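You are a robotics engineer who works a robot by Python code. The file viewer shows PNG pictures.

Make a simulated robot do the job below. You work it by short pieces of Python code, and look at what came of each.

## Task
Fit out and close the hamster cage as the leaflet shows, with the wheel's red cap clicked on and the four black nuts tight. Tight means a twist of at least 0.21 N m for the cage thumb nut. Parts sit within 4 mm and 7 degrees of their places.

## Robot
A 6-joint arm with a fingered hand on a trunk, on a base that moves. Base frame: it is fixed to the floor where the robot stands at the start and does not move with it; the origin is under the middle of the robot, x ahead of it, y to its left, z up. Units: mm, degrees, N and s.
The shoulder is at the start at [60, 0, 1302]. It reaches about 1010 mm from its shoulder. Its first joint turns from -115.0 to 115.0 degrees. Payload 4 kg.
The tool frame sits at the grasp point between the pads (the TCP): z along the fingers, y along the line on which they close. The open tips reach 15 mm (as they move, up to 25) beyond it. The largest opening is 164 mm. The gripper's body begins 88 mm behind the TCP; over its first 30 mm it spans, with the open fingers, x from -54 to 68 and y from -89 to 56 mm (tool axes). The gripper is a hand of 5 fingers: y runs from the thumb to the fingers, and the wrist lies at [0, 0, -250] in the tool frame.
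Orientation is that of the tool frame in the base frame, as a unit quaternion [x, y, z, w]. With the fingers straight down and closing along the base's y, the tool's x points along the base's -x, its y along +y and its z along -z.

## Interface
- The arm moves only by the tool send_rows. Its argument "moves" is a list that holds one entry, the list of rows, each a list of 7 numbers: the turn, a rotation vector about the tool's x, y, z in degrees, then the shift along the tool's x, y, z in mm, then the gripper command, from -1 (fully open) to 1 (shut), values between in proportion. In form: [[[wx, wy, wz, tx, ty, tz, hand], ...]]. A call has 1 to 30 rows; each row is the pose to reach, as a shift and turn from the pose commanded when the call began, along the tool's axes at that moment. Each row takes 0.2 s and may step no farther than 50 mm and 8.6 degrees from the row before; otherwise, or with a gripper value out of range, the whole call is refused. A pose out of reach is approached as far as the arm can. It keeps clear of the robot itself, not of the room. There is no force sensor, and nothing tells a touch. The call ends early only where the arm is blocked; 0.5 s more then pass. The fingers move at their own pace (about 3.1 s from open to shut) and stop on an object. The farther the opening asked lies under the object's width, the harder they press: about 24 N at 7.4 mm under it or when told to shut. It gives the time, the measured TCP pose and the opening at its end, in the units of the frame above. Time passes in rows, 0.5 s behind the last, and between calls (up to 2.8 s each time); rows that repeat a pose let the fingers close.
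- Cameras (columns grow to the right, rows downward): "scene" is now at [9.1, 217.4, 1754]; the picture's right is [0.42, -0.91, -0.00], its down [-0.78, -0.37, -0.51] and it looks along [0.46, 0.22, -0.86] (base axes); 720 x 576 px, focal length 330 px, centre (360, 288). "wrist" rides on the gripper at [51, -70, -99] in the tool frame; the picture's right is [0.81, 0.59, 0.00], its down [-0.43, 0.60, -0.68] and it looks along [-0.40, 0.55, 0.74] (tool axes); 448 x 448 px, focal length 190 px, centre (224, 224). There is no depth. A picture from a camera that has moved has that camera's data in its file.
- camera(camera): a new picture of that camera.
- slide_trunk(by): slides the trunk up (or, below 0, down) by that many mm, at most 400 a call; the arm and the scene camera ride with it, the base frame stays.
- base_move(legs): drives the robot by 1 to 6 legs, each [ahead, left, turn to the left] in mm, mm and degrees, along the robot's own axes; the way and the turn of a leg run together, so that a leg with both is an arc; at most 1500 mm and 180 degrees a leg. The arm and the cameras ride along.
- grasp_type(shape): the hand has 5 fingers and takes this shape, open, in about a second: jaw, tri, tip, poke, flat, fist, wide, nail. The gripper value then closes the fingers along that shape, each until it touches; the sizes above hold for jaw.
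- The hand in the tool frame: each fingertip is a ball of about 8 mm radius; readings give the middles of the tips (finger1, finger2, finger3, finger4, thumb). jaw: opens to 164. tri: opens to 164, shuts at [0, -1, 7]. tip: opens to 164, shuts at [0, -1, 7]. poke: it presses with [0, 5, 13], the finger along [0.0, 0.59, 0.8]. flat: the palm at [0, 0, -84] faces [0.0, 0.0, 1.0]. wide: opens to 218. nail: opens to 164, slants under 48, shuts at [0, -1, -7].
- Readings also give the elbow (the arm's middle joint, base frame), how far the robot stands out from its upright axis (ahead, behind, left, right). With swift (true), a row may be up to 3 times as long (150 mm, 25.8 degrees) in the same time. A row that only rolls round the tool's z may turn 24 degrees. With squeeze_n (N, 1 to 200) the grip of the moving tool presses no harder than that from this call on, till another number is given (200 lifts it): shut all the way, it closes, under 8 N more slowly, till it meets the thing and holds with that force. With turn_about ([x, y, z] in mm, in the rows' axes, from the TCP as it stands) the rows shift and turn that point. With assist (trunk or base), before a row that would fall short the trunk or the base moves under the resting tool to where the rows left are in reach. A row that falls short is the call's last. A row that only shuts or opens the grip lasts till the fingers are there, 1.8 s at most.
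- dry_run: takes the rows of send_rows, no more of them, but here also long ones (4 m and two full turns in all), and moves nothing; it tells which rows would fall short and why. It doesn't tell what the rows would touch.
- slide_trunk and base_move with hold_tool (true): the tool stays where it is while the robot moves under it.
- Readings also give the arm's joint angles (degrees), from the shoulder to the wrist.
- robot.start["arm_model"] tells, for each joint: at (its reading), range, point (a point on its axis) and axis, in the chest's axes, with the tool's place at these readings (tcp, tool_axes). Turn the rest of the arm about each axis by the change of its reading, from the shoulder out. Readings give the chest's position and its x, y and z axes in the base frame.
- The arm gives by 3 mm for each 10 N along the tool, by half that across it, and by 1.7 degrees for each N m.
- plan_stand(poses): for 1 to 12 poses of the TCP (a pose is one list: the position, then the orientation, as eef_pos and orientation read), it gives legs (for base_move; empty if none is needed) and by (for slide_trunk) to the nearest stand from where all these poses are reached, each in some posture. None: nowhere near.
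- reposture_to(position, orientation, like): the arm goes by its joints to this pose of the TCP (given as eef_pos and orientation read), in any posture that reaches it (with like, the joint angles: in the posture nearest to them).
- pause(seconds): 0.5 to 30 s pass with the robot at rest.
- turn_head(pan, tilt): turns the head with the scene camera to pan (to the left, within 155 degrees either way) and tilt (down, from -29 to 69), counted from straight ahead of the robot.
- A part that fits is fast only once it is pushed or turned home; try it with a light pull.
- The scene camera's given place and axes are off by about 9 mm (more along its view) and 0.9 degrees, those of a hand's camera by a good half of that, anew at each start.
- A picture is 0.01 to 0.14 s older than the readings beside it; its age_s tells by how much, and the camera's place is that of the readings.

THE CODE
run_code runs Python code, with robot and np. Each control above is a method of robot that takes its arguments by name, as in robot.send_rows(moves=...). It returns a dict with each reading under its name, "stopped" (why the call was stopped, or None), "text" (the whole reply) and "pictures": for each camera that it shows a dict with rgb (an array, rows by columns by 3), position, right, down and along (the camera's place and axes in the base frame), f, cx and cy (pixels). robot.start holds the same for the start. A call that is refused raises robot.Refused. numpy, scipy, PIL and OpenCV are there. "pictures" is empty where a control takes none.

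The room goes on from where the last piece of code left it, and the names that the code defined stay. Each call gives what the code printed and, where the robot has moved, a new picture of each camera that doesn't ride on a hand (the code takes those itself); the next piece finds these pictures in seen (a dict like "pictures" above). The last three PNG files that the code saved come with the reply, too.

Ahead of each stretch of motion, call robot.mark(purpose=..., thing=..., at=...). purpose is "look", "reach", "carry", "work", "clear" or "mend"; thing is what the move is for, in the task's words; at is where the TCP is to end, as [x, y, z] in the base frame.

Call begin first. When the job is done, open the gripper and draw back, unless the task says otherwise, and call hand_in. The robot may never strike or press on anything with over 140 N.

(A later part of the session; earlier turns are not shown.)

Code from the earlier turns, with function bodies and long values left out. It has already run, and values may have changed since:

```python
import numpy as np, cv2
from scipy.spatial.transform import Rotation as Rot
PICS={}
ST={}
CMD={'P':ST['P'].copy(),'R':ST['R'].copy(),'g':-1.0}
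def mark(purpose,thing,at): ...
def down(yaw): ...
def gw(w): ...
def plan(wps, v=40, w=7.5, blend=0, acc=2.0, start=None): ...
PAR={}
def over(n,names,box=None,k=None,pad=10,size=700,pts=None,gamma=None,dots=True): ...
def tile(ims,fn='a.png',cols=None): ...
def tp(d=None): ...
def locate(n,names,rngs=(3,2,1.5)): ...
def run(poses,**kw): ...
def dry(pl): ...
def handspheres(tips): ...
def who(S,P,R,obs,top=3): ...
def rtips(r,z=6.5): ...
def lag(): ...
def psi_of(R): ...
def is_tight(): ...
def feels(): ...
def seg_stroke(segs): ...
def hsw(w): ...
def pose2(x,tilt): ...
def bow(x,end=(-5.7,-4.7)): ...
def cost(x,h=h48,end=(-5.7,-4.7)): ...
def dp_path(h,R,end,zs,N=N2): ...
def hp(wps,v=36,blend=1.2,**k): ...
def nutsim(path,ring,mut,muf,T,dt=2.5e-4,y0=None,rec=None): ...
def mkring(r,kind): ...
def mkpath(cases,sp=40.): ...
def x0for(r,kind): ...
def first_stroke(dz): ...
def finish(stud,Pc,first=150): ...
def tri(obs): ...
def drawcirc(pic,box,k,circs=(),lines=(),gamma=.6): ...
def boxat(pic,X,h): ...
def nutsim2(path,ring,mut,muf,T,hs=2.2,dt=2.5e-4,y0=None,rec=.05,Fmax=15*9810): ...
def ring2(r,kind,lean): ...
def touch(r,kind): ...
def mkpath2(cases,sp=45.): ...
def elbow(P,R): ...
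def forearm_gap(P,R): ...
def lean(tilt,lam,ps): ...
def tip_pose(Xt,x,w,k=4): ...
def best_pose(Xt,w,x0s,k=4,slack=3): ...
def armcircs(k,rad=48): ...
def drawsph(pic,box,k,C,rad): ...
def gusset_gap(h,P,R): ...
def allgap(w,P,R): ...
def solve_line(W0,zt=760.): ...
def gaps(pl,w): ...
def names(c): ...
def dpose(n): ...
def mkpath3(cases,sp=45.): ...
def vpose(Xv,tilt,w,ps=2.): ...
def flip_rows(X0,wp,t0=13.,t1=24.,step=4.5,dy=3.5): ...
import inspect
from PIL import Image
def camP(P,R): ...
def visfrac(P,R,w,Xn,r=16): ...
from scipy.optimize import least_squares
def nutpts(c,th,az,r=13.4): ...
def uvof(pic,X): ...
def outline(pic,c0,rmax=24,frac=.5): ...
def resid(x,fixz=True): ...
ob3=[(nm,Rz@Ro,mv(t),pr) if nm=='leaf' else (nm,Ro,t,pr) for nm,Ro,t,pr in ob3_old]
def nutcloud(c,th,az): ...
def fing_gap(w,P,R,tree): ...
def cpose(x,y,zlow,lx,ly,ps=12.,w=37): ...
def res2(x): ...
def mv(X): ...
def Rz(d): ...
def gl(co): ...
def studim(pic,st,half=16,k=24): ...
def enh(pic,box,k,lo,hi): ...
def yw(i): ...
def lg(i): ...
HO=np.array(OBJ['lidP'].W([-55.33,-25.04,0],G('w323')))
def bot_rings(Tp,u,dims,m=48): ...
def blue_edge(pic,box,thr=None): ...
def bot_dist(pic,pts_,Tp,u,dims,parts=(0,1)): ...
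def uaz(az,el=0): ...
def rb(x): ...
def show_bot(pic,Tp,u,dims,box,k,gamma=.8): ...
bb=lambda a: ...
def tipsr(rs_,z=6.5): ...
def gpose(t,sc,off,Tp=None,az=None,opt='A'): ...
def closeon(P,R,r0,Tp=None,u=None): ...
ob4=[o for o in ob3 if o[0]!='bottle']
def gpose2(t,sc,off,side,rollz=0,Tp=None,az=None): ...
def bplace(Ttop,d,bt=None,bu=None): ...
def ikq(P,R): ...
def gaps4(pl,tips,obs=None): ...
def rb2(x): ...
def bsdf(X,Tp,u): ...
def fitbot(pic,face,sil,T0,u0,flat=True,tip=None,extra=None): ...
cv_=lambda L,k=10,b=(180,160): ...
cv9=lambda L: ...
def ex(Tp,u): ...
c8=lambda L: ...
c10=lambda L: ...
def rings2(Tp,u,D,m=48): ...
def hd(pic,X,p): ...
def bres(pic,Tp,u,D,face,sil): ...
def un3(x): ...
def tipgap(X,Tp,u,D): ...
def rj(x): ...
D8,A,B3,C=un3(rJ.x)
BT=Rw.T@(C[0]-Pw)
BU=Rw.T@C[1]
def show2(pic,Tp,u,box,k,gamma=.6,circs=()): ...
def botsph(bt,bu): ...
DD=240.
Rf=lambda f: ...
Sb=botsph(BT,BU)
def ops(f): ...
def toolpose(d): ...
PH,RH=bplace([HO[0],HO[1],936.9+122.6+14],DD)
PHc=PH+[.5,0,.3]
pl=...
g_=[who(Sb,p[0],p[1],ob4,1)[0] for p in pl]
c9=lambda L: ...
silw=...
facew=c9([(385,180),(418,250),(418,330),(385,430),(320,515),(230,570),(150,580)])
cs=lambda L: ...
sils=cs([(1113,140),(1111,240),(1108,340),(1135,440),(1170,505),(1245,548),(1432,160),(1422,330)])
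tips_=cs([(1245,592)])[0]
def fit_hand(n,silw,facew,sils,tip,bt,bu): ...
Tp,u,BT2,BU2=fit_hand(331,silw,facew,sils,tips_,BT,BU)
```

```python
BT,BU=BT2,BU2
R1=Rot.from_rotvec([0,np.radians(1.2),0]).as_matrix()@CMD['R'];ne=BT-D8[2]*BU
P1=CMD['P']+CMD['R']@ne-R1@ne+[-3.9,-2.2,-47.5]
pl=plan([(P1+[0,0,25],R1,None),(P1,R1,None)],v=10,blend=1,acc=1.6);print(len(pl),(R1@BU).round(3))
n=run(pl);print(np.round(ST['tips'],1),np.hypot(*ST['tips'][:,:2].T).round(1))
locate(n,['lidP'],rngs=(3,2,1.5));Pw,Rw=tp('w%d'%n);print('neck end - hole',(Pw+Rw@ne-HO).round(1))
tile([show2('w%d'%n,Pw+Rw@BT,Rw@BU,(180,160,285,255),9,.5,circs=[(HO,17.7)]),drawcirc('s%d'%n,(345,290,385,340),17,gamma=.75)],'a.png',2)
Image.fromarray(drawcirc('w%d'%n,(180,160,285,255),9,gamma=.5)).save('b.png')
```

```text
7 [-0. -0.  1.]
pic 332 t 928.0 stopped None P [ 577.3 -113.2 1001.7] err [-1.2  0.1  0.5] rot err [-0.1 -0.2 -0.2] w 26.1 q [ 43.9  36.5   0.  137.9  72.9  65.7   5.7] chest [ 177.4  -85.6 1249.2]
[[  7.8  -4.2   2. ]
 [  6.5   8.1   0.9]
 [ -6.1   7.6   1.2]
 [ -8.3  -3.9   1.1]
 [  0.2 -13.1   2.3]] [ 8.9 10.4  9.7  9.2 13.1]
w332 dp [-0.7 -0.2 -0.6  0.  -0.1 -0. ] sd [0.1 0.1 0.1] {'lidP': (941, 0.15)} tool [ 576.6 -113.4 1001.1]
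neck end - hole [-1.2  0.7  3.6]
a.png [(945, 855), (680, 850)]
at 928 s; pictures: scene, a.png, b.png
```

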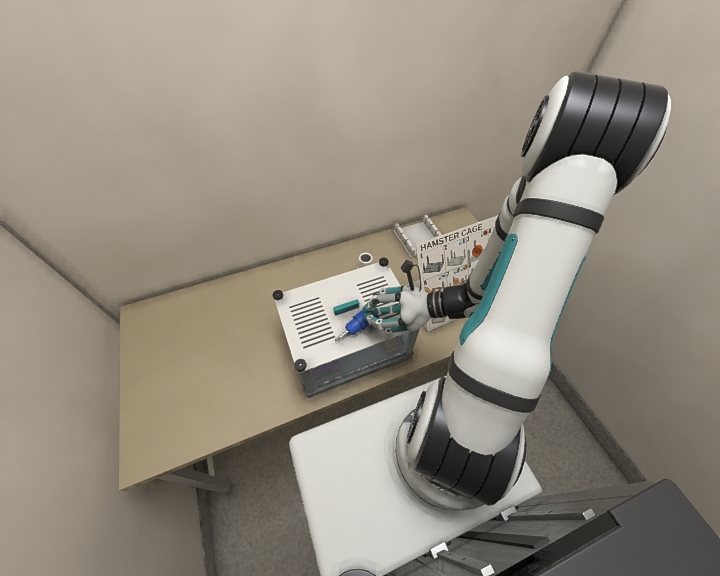

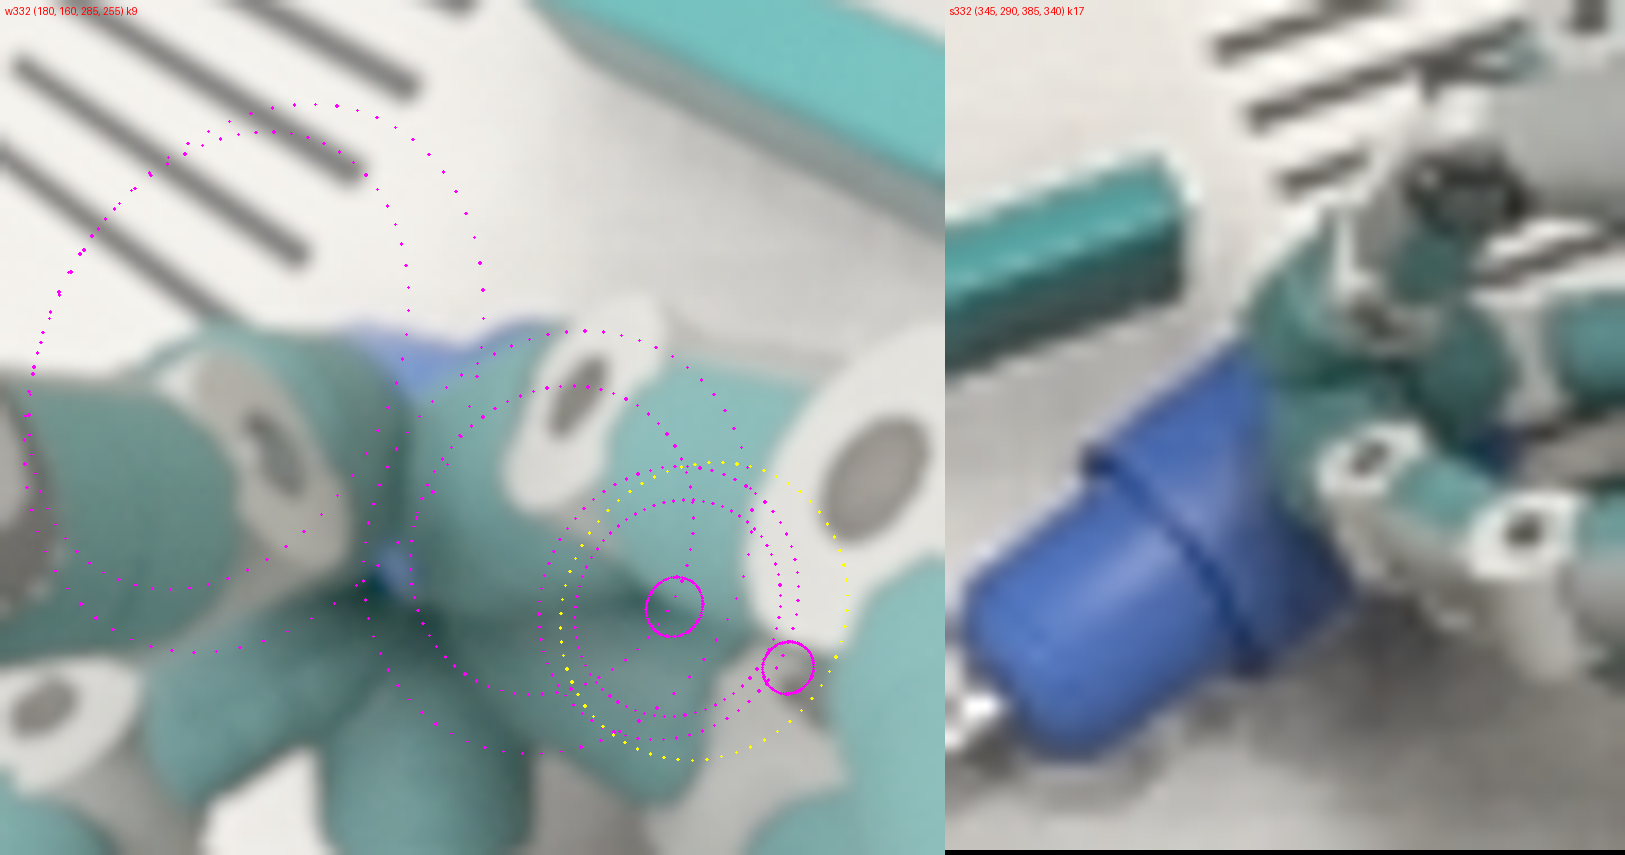

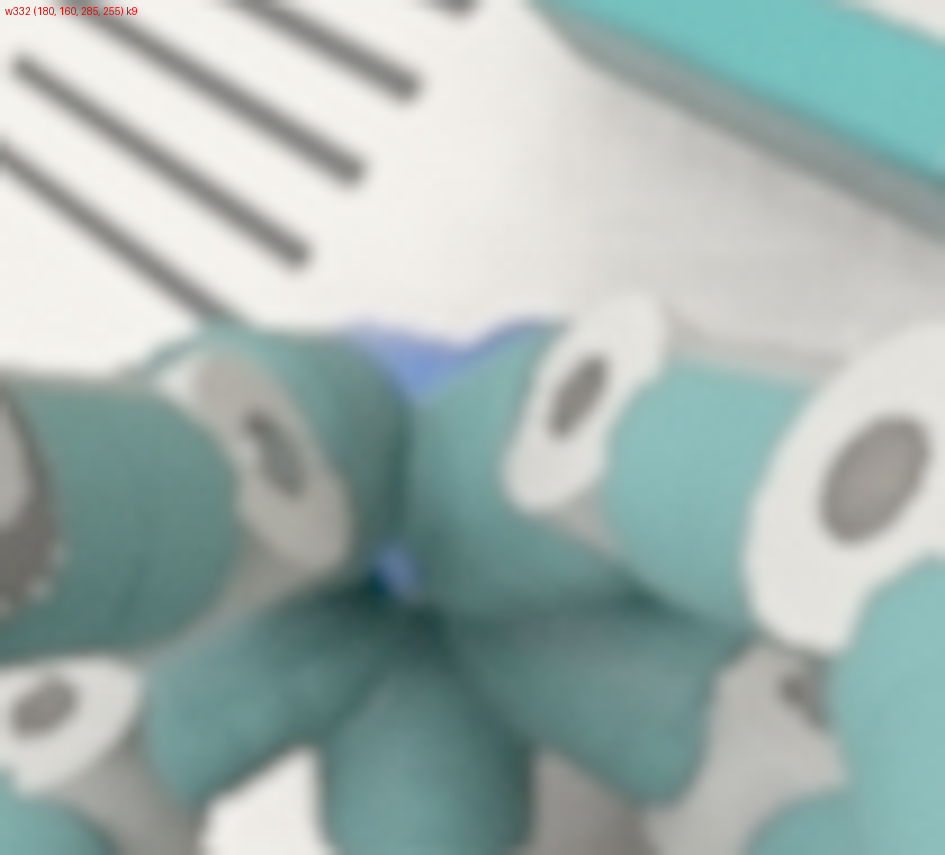

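```python
r_=robot.camera(camera='scene');print(r_['text'][:600]);new=r_['pictures']['scene']['rgb']
box=(320,285,410,355)
f_=lambda a:np.array(Image.fromarray((255*(a[box[1]:box[3],box[0]:box[2]]/255.)**.8).astype(np.uint8)).resize((900,700),Image.BICUBIC))
tile([f_(PICS['s332']['rgb']),f_(new)],'a.png',2)
Image.fromarray(PICS['w332']['rgb']).resize((896,896),Image.BICUBIC).save('b.png')
```

```text
taken
a.png [(900, 700), (900, 700)]
at 928 s; pictures: a.png, b.png
```

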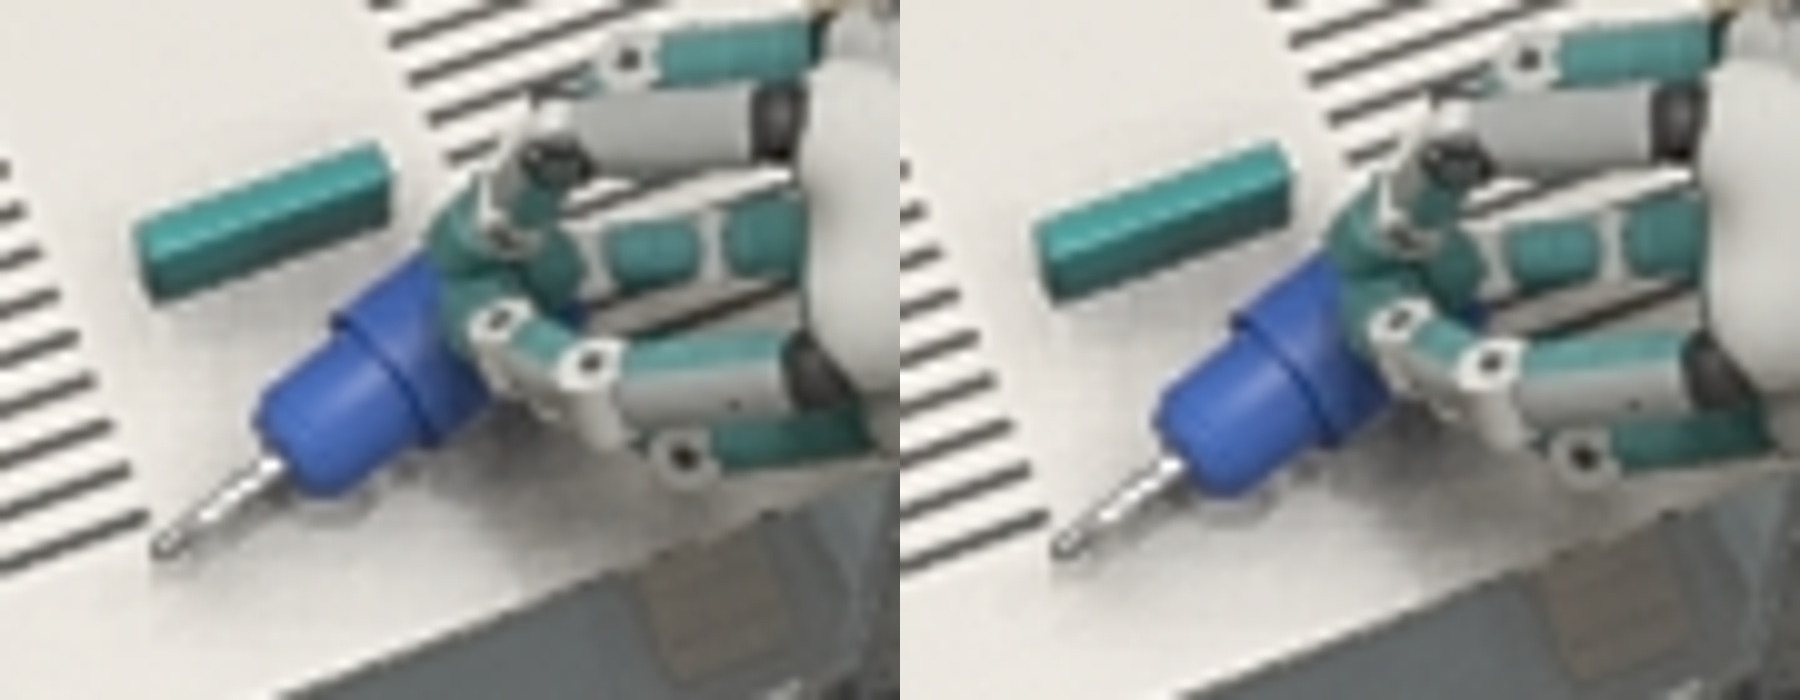

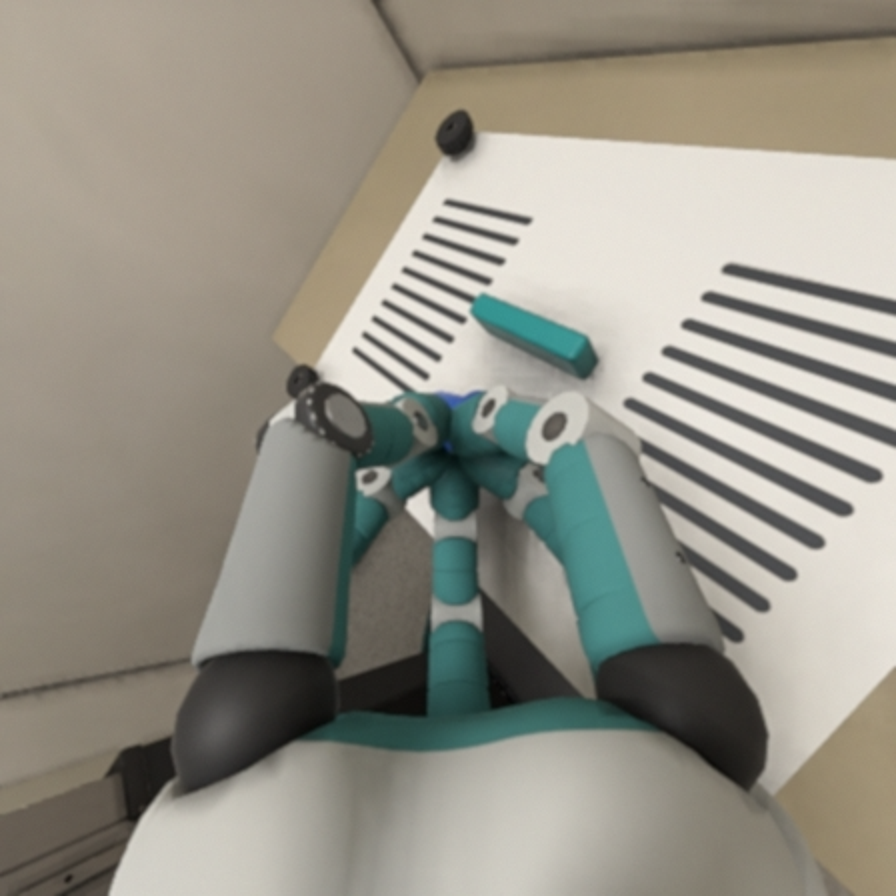

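```python
cs=lambda L:np.array(L)/10+[320,285]-.5+[.45,.2]
sils=cs([(425,250),(380,285),(335,315),(300,360),(262,395),(250,420),(300,492),(335,495),(380,468),(440,448),(485,410),(590,312)])
tip=cs([(163,548)])[0];sh=cs([(345,322),(375,345),(405,385),(425,430)]);nb=cs([(272,465)])[0]
def unl(x):
    u=uaz(x[3],x[4]);return np.array(x[:3]),u
def rl(x,lowz=936.86):
    Tp,u=unl(x);Rg=rings2(Tp,u,D8);low=np.vstack(Rg)[:,2].min()
    return np.r_[bres('s332',Tp,u,D8,None,sils[:-1]),.3*bres('s332',Tp,u,D8,None,sils[-1:]),1.5*(uvof('s332',Tp-D8[4]*u)[0]-tip),uvof('s332',Tp-D8[2]*u)[0]-nb,.5*hd('s332',Rg[0][96:],sh),(low-lowz)*.5,.5*bres('w332',Tp,u,D8,None,c9([(350,322),(400,330),(460,343),(490,325),(540,315)]))]
rL=least_squares(rl,[600,-130,958,-70,0],loss='soft_l1',f_scale=.5);print(rL.x.round(1),np.abs(rL.fun).mean().round(2))
TL,UL=unl(rL.x);print('shoulder',(TL-D8[0]*UL).round(1),'neck end',(TL-D8[2]*UL).round(1),'tip',(TL-D8[4]*UL).round(1))
tile([show2('s332',TL,UL,(325,295,395,350),13,.8,circs=[(HO,17.7)]),show2('w332',TL,UL,(180,160,285,255),8,.5,circs=[(HO,17.7)])],'a.png',2)
Pw,Rw=tp('w332');h=handspheres(ST['tips']);X=(Rw@h[:,:3].T).T+Pw;d_=bsdf(X,TL,UL)-h[:,3];print({int(l):round(float(d_[h[:,4]==l].min()),1) for l in np.unique(h[:,4])})
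```

```text
[ 597.2 -135.7  965.6  -74.5    8.4] 0.34
shoulder [583.  -84.5 957.7] neck end [574.6 -54.2 953.1] tip [564.7 -18.8 947.7]
a.png [(910, 715), (840, 760)]
{0: 12.6, 1: -3.2, 2: 7.8, 3: 18.7, 4: 23.8, 5: 79.0, 6: 90.0, 7: 122.8, 10: 42.9, 11: 23.7, 12: 40.4, 13: 64.1, 14: 70.1}
at 928 s; pictures: a.png
```

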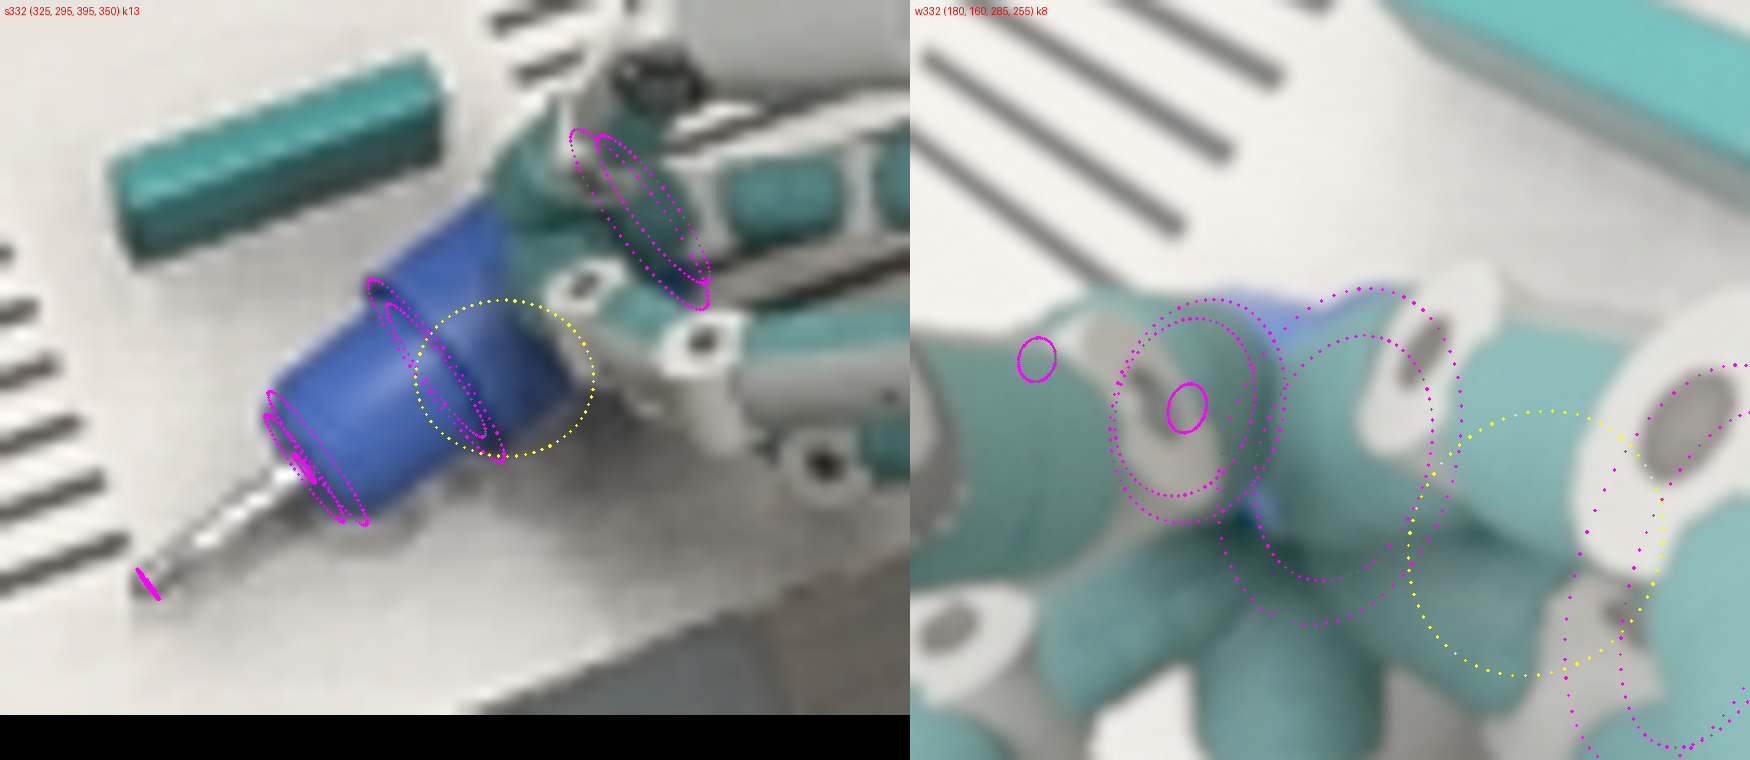

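```python
AZL=-74.5
Rpre=lean(10,AZL,AZL+180-8);Ppre=np.array([587.,-110,1012.])
R0=CMD['R'].copy();P0=CMD['P'].copy()
# swing (tilt) and twist are blended separately so the roll goes the long way, inside the wrist's range
def swing(z): 
    ax=np.cross([0,0,-1.],z);s_=np.linalg.norm(ax);return Rot.from_rotvec(ax/s_*np.arctan2(s_,-z[2]))
s0,s1=swing(R0[:,2]),swing(Rpre[:,2]);p0_=psi_of(s0.inv().as_matrix()@R0);p1_=psi_of(s1.inv().as_matrix()@Rpre);print(p0_,p1_)
dps=(p1_-p0_)%360;print(dps)
N=30;wt=np.r_[.15,.5,np.ones(N-4),.7,.3];f=np.cumsum(wt)/wt.sum()
ss=lambda x:(lambda y:y*y*(3-2*y))(np.clip(x,0,1))
def mk(N):
    wt=np.r_[.1,.3,.7,np.ones(N-5),.7,.3];f=np.cumsum(wt)/wt.sum();out=[]
    for i,x in enumerate(f):
        k_=(i+1)/N;sw=Rot.from_rotvec(s0.as_rotvec()*(1-ss(x*1.25))+s1.as_rotvec()*ss(x*1.25))
        P=P0+(Ppre-P0)*ss(k_)+np.array([0,0,1.])*52*ss(k_/.2)*(1-ss((k_-.55)/.45))
        out.append((P,sw.as_matrix()@down(p0_+dps*x),CMD['g']+(gw(68)-CMD['g'])*np.clip((k_-.14)/.3,0,1)))
    return out
pl=mk(30);st_=[np.degrees(Rot.from_matrix(b[1]@a[1].T).magnitude()) for a,b in zip([(P0,R0)]+pl[:-1],pl)];print(np.round(st_,1))
print([tuple(int(q_) for q_ in ikq(p[0],p[1])[2:]) for p in pl])
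```

```text
240.60000000000002 97.5
216.89999999999998
[0.8 2.4 5.6 8.  8.1 8.2 8.3 8.4 8.5 8.6 8.6 8.7 8.7 8.7 8.7 8.6 8.5 8.4 8.3 8.2 8.1 8.  8.  8.  8.  8.  8.  8.  5.6 2.4]
[(70, 68, -169), (70, 68, -170), (69, 68, -173), (68, 68, -178), (67, 67, 176), (66, 66, 171), (65, 64, 166), (63, 62, 161), (61, 59, 157), (59, 57, 153), (55, 55, 150), (52, 52, 148), (47, 50, 146), (43, 49, 144), (38, 48, 143), (33, 47, 141), (28, 47, 139), (24, 47, 137), (20, 47, 133), (17, 47, 129), (15, 47, 124), (13, 47, 118), (13, 46, 111), (13, 45, 103), (13, 45, 94), (13, 44, 86), (13, 43, 78), (13, 43, 70), (13, 42, 64), (13, 42, 62)]
at 928 s; pictures: none, as the robot has not moved
```

```python
def Rat(x):
    sw=Rot.from_rotvec(s0.as_rotvec()*(1-ss(x*1.25))+s1.as_rotvec()*ss(x*1.25));return sw.as_matrix()@down(p0_+dps*x)
xs=np.linspace(0,1,200);Rs_=[Rat(x) for x in xs];arc=np.r_[0,np.cumsum([np.degrees(Rot.from_matrix(b@a.T).magnitude()) for a,b in zip(Rs_[:-1],Rs_[1:])])]
N=30;wt=np.r_[.1,.3,.7,np.ones(N-5),.7,.3];f=np.interp(np.cumsum(wt)/wt.sum()*arc[-1],arc,xs);pl=[]
for i,x in enumerate(f):
    k_=(i+1)/N;P=P0+(Ppre-P0)*ss(k_)+np.array([0,0,1.])*52*ss(k_/.2)*(1-ss((k_-.55)/.45))
    pl.append((P,Rat(x),CMD['g']+(gw(68)-CMD['g'])*float(np.clip((k_-.17)/.3,0,1))))
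print(max(np.degrees(Rot.from_matrix(b[1]@a[1].T).magnitude()) for a,b in zip([(P0,R0)]+pl[:-1],pl)))
gb=[]
for i,p in enumerate(pl):
    w_=82*(1-p[2]);h=handspheres(ST['tips']) if i<5 else hsw(w_);X=(p[1]@h[:,:3].T).T+p[0];gb.append((round((bsdf(X,TL,UL)-h[:,3]).min()),round(who(h,p[0],p[1],ob4,1)[0][1])))
print(gb);print(dry(pl))
```

```text
8.276178843353842
[(-1, 38), (8, 47), (21, 58), (36, 70), (44, 80), (39, 80), (37, 80), (36, 81), (35, 80), (36, 79), (38, 79), (40, 79), (43, 80), (47, 80), (48, 81), (49, 82), (50, 82), (50, 81), (49, 79), (47, 75), (43, 71), (39, 66), (35, 62), (31, 57), (27, 54), (24, 48), (21, 42), (17, 37), (16, 34), (15, 33)]
dry: ['would fall short: row 26, 27, 28, 29, 30 (row 26: joint 3 at its end (1 is at the shoulder); short by 2.0 mm and 149.0 degrees; another posture of the arm reaches the last pose; with assist the robot looks for a place from which the rows are in reach)']
False
at 928 s; pictures: scene
```

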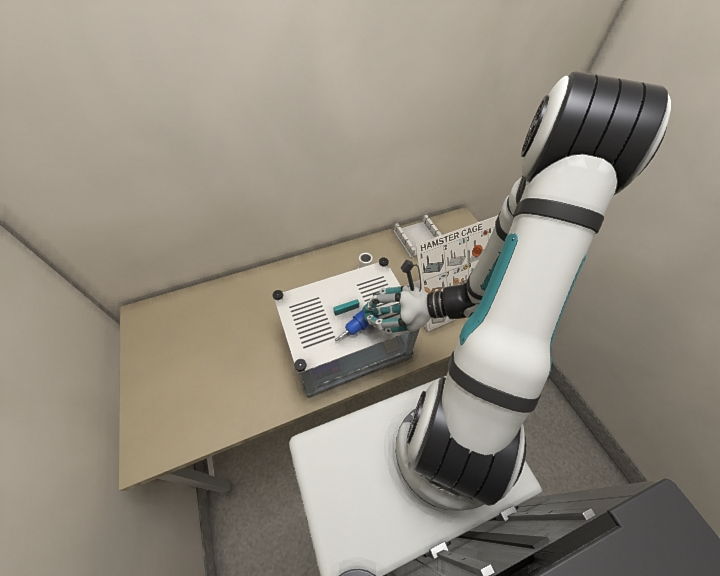

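```python
tot=np.array([np.degrees(Rot.from_matrix(r@R0.T).magnitude()) for r in Rs_]);xe=xs[np.argmax(tot>170)];print(xe,psi_of(Rat(xe)))
N=25;wt=np.r_[.1,.3,.7,np.ones(N-5),.7,.3];f=np.interp(np.cumsum(wt)/wt.sum()*np.interp(xe,xs,arc),arc,xs);pl=[];Pm=np.array([586.,-111,1040.])
for i,x in enumerate(f):
    k_=(i+1)/N;P=P0+(Pm-P0)*ss(k_)+np.array([0,0,1.])*46*ss(k_/.24)*(1-ss((k_-.3)/.7))
    pl.append((P,Rat(x),CMD['g']+(gw(68)-CMD['g'])*float(np.clip((k_-.2)/.35,0,1))))
print(max(np.degrees(Rot.from_matrix(b[1]@a[1].T).magnitude()) for a,b in zip([(P0,R0)]+pl[:-1],pl)))
gb=[]
for i,p in enumerate(pl):
    w_=82*(1-p[2]);h=handspheres(ST['tips']) if i<5 else hsw(w_);X=(p[1]@h[:,:3].T).T+p[0];gb.append(round((bsdf(X,TL,UL)-h[:,3]).min()))
print(gb)
if dry(pl) and min(gb[3:])>15:
    mark('mend','water bottle',[588,-108,960])
    n=run(pl);locate(n,['lidP'],rngs=(3,2,1.5));print(np.round(ST['tips'],1))
    tile([show2('w%d'%n,TL,UL,(130,90,320,270),5,.8,circs=[(HO,17.7)]),show2('s%d'%n,TL,UL,(325,295,395,350),13,.8,circs=[(HO,17.7)])],'a.png',2)
```

```text
0.7989949748743719 53.900000000000006
8.174686329397385
[-1, 7, 19, 34, 42, 37, 37, 37, 37, 37, 39, 40, 42, 44, 44, 43, 42, 41, 40, 40, 39, 38, 38, 37, 37]
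dry: ['every row is in reach']
pic 333 t 934.3 stopped None P [ 585.4 -110.4 1040.2] err [-0.6  0.6  0.2] rot err [-0.1  0.1  0.1] w 67.2 q [ 10.3   9.6   0.  134.4  13.6  41.2 -75.2] chest [ 177.3  -85.2 1248.5]
w333 dp [ 0.4 -0.6 -0.9 -0.   0.  -0. ] sd [0.1 0.2 0.2] {'lidP': (318, 0.13)} tool [ 585.8 -111.  1039.4]
[[ 40.  -12.9   5.9]
 [ 24.3  34.2   7. ]
 [-24.9  34.9   6. ]
 [-40.6 -12.6   5.8]
 [  0.5 -41.8   7.4]]
a.png [(950, 900), (910, 715)]
at 934 s; pictures: scene, a.png
```

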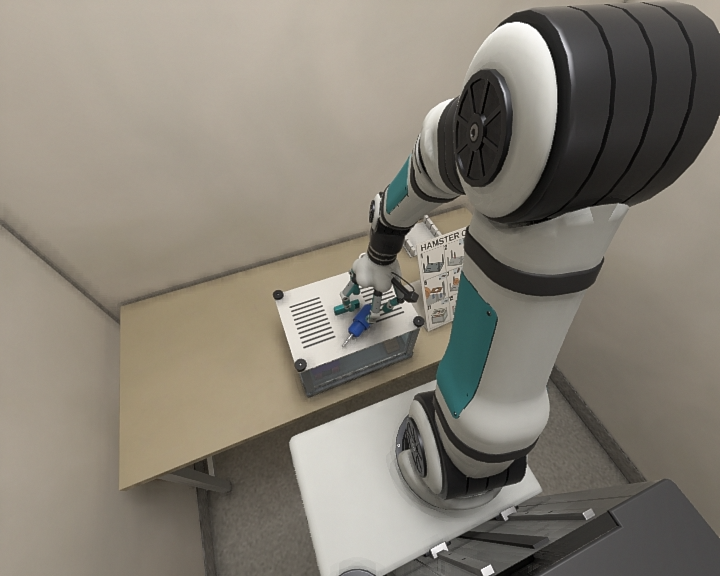

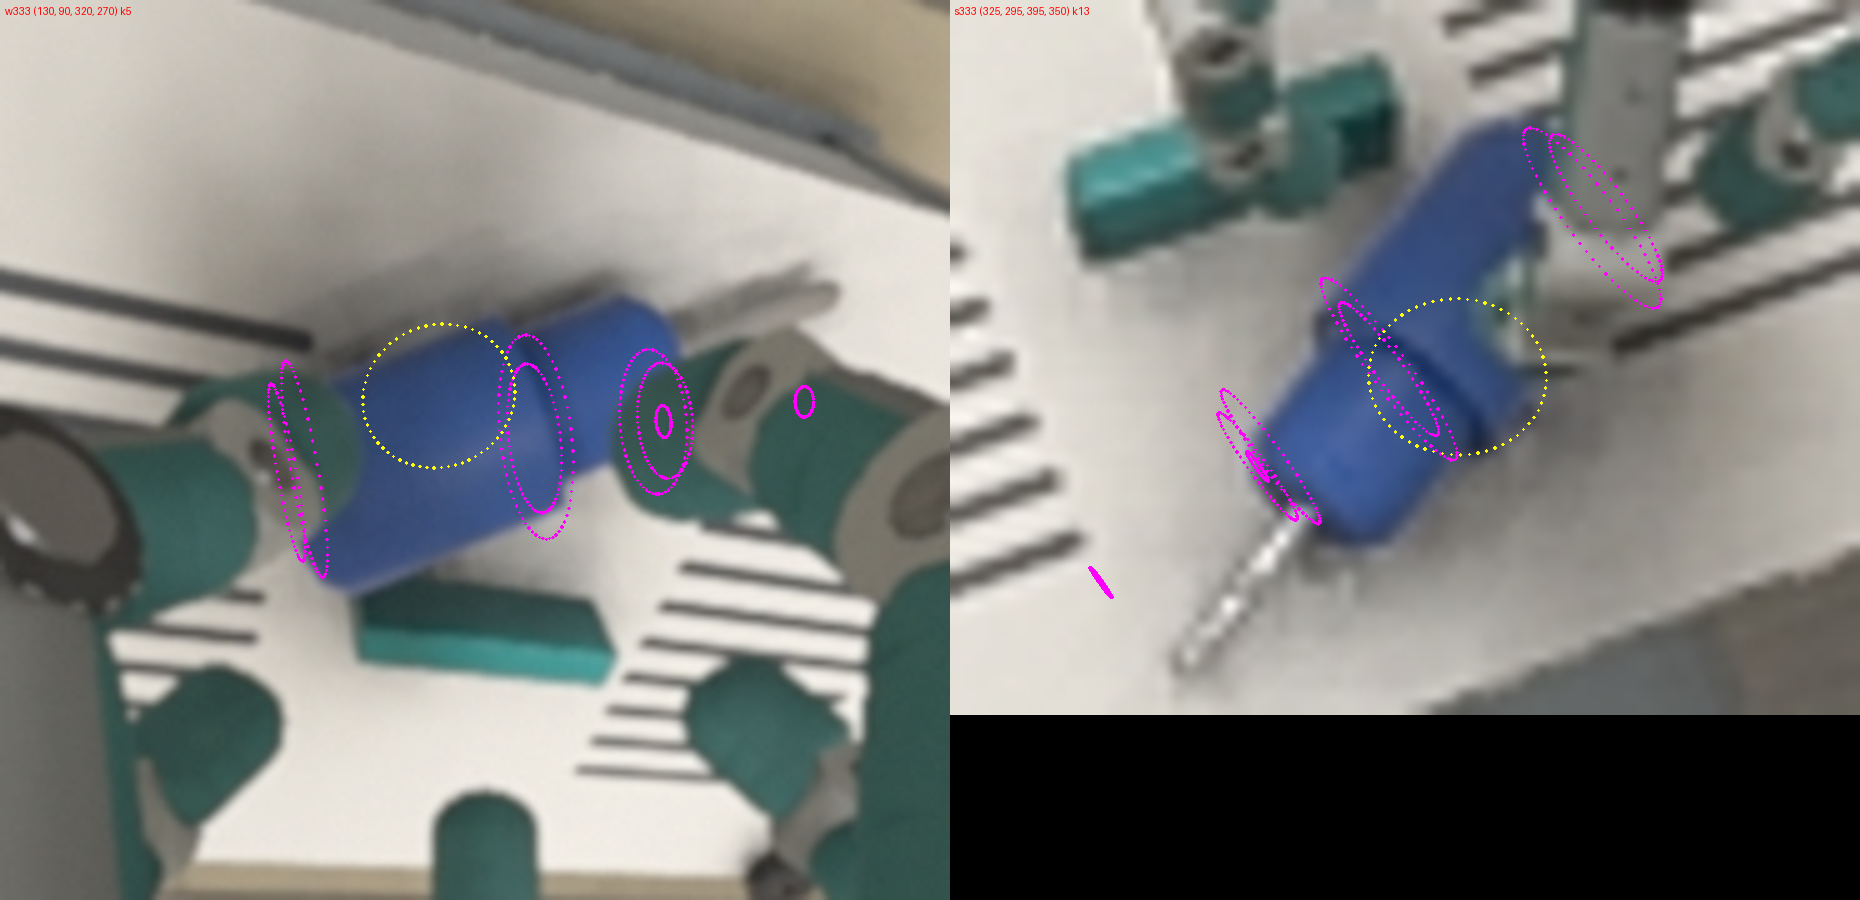

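```python
r_=robot.camera(camera='wrist');new=r_['pictures']['wrist']['rgb']
print(np.abs(new[140:215,185:300].astype(float)-PICS['w333']['rgb'][140:215,185:300]).mean())
f_=lambda a:np.array(Image.fromarray((255*(a[135:220,180:305]/255.)**.6).astype(np.uint8)).resize((1250,850),Image.BICUBIC))
tile([f_(new),drawcirc('s333',(335,298,380,352),16,gamma=.8)],'a.png',2)
```

```text
5.67880193236715
a.png [(1250, 850), (720, 864)]
at 934 s; pictures: a.png
```

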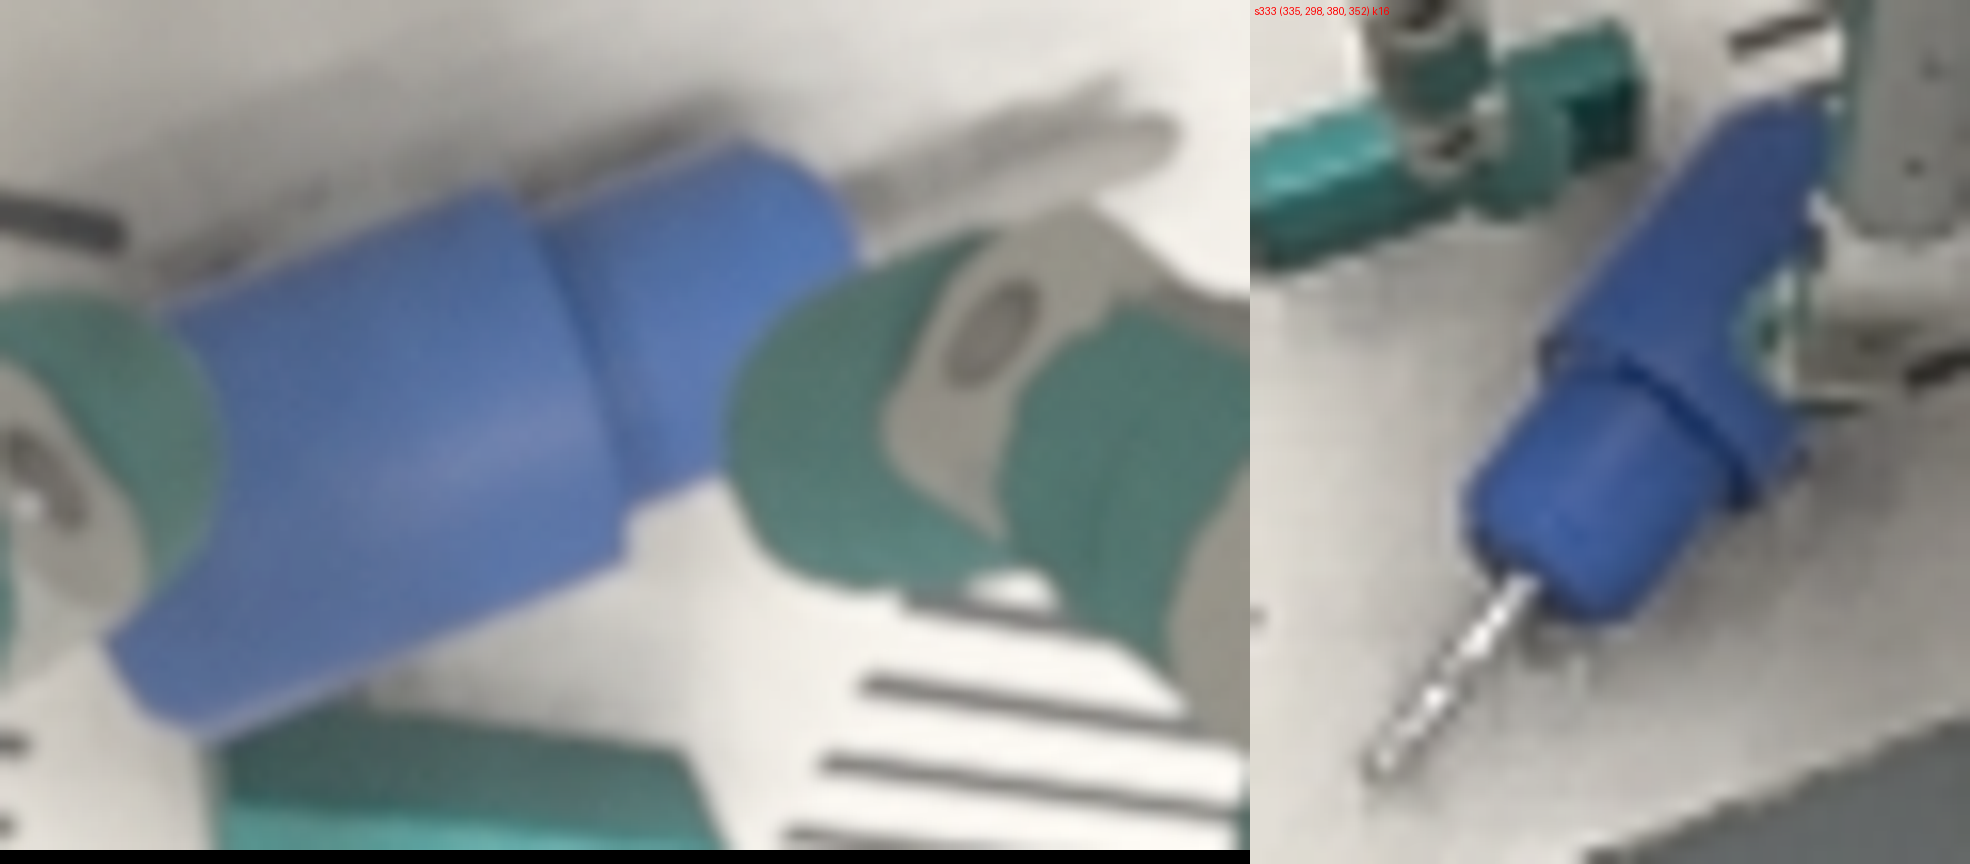

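```python
cw=lambda L:np.array(L)/10+[180,135]-.5
silw=cw([(180,308),(290,260),(400,212),(485,180),(570,200),(660,165),(740,138),(810,175),(860,255),(700,483),(640,510),(625,560),(500,615),(350,680),(215,738),(160,722),(105,648)])
shw=cw([(530,230),(570,330),(605,430),(625,520)]);tipw=cw([(1168,137)])[0]
cs=lambda L:(np.array(L)-[1250,0])/16+[335,298]-.5+[.45,.2]
sils=cs([(1770,97),(1720,120),(1640,220),(1560,325),(1540,350),(1500,425),(1465,490),(1475,555),(1590,625),(1630,612),(1690,535),(1750,505),(1800,450)]);tips_=cs([(1378,770)])[0]
def rl(x):
    Tp,u=unl(x);Rg=rings2(Tp,u,D8)
    return np.r_[bres('w333',Tp,u,D8,None,silw),.5*hd('w333',Rg[0][96:],shw),uvof('w333',Tp-D8[4]*u)[0]-tipw,.7*bres('s333',Tp,u,D8,None,sils),uvof('s333',Tp-D8[4]*u)[0]-tips_]
rL=least_squares(rL.x*0+np.r_[610,-130,960,-55,0] if False else rl,[610,-130,960,-55,0],loss='soft_l1',f_scale=.5);print(rL.x.round(1),np.abs(rL.fun).mean().round(2))
TL,UL=unl(rL.x);AZL=rL.x[3];print('shoulder',(TL-D8[0]*UL).round(1),'neck end',(TL-D8[2]*UL).round(1),'tip',(TL-D8[4]*UL).round(1),'hole offset',np.cross(UL,HO-TL)[2].round(1),'hole s',(-(HO-TL)@uaz(AZL)).round(1))
tile([show2('w333',TL,UL,(180,135,305,220),9,.6,circs=[(HO,17.7)]),show2('s333',TL,UL,(335,298,380,352),14,.8,circs=[(HO,17.7)])],'a.png',2)
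```

```text
[ 608.7 -131.3  958.8  -55.7    3.1] 0.32
shoulder [578.5 -87.  955.9] neck end [560.6 -60.8 954.2] tip [539.7 -30.2 952.3] hole offset -0.6 hole s 36.9
a.png [(1125, 765), (630, 756)]
at 934 s; pictures: a.png
```

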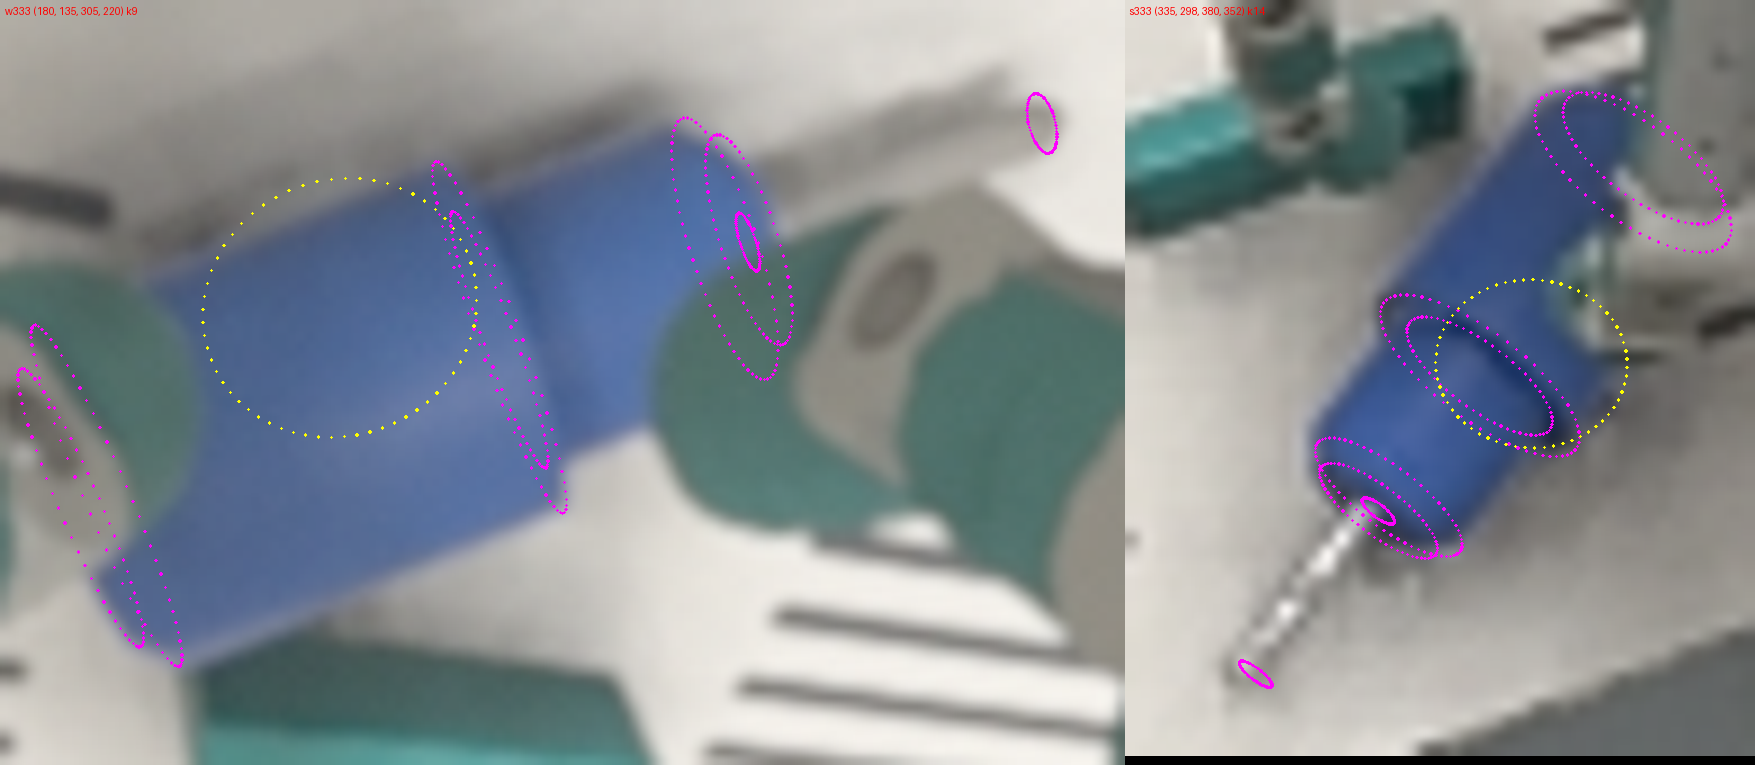

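```python
def bsdf(X,Tp,u):
    d=X-Tp;s=-(d@u);r=np.linalg.norm(d+s[:,None]*u,axis=1)
    def cyl(s0,s1,rr,ch=0):
        a=np.abs(s-(s0+s1)/2)-((s1-s0)/2-ch);b=r-(rr-ch);return np.hypot(np.maximum(a,0),np.maximum(b,0))+np.minimum(np.maximum(a,b),0)-ch
    top=np.where(s<26,cyl(0,53.8,21.6,4.5),cyl(0,53.8,21.6,.3))
    return np.minimum(np.minimum(top,cyl(40,85.5,15.8,3.5)),cyl(60,122.6,3.5))
TL=TL+[0,0,.5]
def gp3(t,sc,off,side,Tp=None,u=None,lat=0):
    Tp=TL if Tp is None else Tp;u=UL if u is None else u
    l=np.cross([0,0,1.],u);l/=np.linalg.norm(l);up=np.cross(u,l);F=np.c_[u,l,up]      # bottle frame: top, left, up
    R=lean(t,0,180);P=np.array([-sc,lat,off])-R@np.array([0,0,6.5]);Q=Rot.from_rotvec([np.radians(side),0,0]).as_matrix()
    return Tp+F@Q@P,F@Q@R
obl=[o for o in ob3 if o[0]=='lidP']
def hs2(tips):   # true ball at the tip instead of the padded one
    h=handspheres(tips).copy()
    for i in range(5):
        j=np.where(h[:,4]==i)[0][-1];h[j,:3]=tips[i];h[j,3]=8.4;h[j-1,3]=8.7
    return h
def eject(P,R,rs_,Tp,u):
    X=(R@tipsr(rs_).T).T+P;N_=np.array([[bsdf(np.array([x+q]),Tp,u)[0]-bsdf(np.array([x-q]),Tp,u)[0] for q in np.eye(3)*.05] for x in X]);N_/=np.linalg.norm(N_,axis=1)[:,None]
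    nb=-R[:,2]-(-R[:,2]@u)*u;nb/=np.linalg.norm(nb);return (N_@nb).round(2)
for t_ in (8,12,16):
  for off in (0,2,4):
    best=None
    for side in range(8,26):
        P,R=gp3(t_,30.5,off,side);g=dict(who(hs2(rtips(43)),P,R,obl,5));m=min(g.values())
        if best is None or m>best[0]: best=(m,side,g,P,R)
    m,side,g,P,R=best;rs_,inf=closeon(P,R,43,TL,UL)
    print(t_,off,'side',side,'gap',m,[g.get(('lidP',i)) for i in (0,3,4)],'r',rs_[[0,1,4]],'fric',inf[[0,1,4],1].round(0),'s',inf[[0,1,4],2].round(0),'opengap',inf[[0,1,4],4].round(1),'eject',eject(P,R,rs_,TL,UL)[[0,1,4]],ikq(P,R))
```

```text
8 0 side 16 gap -0.4 [0.1, -0.4, 8.9] r [31.  39.8 38.8] fric [18. 53.  8.] s [21. 62. -8.] opengap [11.3  1.9  4.1] eject [-0.1  0.2  0. ] [ 14. 324.  41.  24.   2.]
8 2 side 16 gap 1.4 [2.0, 1.4, 10.8] r [31.  39.  38.8] fric [18. 53.  8.] s [21. 62. -8.] opengap [11.3  2.4  4.1] eject [0.  0.3 0. ] [ 14. 323.  41.  24.   2.]
8 4 side 16 gap 3.2 [3.9, 3.2, 12.8] r [30.8 38.2 38.8] fric [19. 18.  8.] s [21. 61. -8.] opengap [11.4  3.   4.1] eject [0.1 0.1 0. ] [ 14. 322.  40.  24.   3.]
12 0 side 16 gap -1.2 [-0.8, -1.2, 6.1] r [31.  39.  39.2] fric [18. 20. 12.] s [21. 61. -8.] opengap [11.4  2.5  3.6] eject [-0.1  0.1  0. ] [ 16. 338.  40.  29.   1.]
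12 2 side 16 gap 0.6 [1.1, 0.6, 8.0] r [31.  38.8 39.2] fric [18. 16. 12.] s [21. 61. -8.] opengap [11.3  3.1  3.6] eject [0.  0.1 0. ] [ 16. 337.  40.  29.   2.]
12 4 side 16 gap 2.4 [3.0, 2.4, 9.9] r [31.  38.2 39.2] fric [19. 13. 12.] s [21. 61. -8.] opengap [11.3  3.9  3.6] eject [0.1 0.2 0. ] [ 16. 337.  39.  29.   2.]
16 0 side 16 gap -1.8 [-1.7, -1.8, 3.2] r [30.8 39.2 40. ] fric [17. 15. 16.] s [21. 61. -8.] opengap [11.5  3.2  2.8] eject [-0.1  0.1  0. ] [ 18. 353.  39.  34.   1.]
16 2 side 16 gap -0.1 [0.2, -0.1, 5.2] r [31.  38.8 40. ] fric [18. 11. 16.] s [21. 61. -8.] opengap [11.3  4.   2.8] eject [-0.   0.2  0. ] [ 18. 352.  39.  34.   1.]
16 4 side 16 gap 1.6 [2.1, 1.6, 7.1] r [31.  38.2 40. ] fric [19.  7. 16.] s [21. 60. -8.] opengap [11.3  4.5  2.8] eject [0.1 0.3 0. ] [ 18. 351.  38.  34.   2.]
at 934 s; pictures: none, as the robot has not moved
```

```python
AM=robot.start['arm_model'];print(AM if len(str(AM))<1800 else str(AM)[:1800])
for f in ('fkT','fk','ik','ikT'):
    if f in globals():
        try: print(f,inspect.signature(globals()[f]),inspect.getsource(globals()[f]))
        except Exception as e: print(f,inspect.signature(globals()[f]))
print(ST['r']['chest position'],ST['r']['chest axes'],ST['q'])
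```

```text
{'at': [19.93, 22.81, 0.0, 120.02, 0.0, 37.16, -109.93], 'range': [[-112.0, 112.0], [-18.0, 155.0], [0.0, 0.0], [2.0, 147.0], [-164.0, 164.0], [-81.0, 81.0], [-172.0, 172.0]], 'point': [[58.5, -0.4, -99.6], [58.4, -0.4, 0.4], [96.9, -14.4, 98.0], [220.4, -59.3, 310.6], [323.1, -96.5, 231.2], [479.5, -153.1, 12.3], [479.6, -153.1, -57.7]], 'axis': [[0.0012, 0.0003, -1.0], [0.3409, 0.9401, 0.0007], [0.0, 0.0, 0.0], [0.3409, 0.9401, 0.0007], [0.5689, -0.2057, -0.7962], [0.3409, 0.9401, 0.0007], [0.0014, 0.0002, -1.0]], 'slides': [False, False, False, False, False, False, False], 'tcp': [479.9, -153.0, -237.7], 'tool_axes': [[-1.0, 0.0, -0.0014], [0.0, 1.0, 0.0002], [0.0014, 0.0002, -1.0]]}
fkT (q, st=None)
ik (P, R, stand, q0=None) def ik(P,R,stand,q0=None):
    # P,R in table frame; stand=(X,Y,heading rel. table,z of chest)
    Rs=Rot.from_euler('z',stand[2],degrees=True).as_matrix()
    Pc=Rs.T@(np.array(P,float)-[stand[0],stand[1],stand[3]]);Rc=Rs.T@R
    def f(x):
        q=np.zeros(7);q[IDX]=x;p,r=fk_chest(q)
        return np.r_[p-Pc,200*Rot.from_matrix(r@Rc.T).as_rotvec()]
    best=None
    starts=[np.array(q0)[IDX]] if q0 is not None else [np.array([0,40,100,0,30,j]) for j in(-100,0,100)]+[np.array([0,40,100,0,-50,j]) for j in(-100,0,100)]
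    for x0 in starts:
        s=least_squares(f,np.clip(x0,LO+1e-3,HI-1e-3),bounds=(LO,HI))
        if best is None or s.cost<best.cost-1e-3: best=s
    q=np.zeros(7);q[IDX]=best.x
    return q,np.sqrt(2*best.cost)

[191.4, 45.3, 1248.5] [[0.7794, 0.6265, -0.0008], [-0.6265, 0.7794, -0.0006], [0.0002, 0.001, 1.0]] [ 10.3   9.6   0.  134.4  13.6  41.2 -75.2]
at 934 s; pictures: none, as the robot has not moved
```

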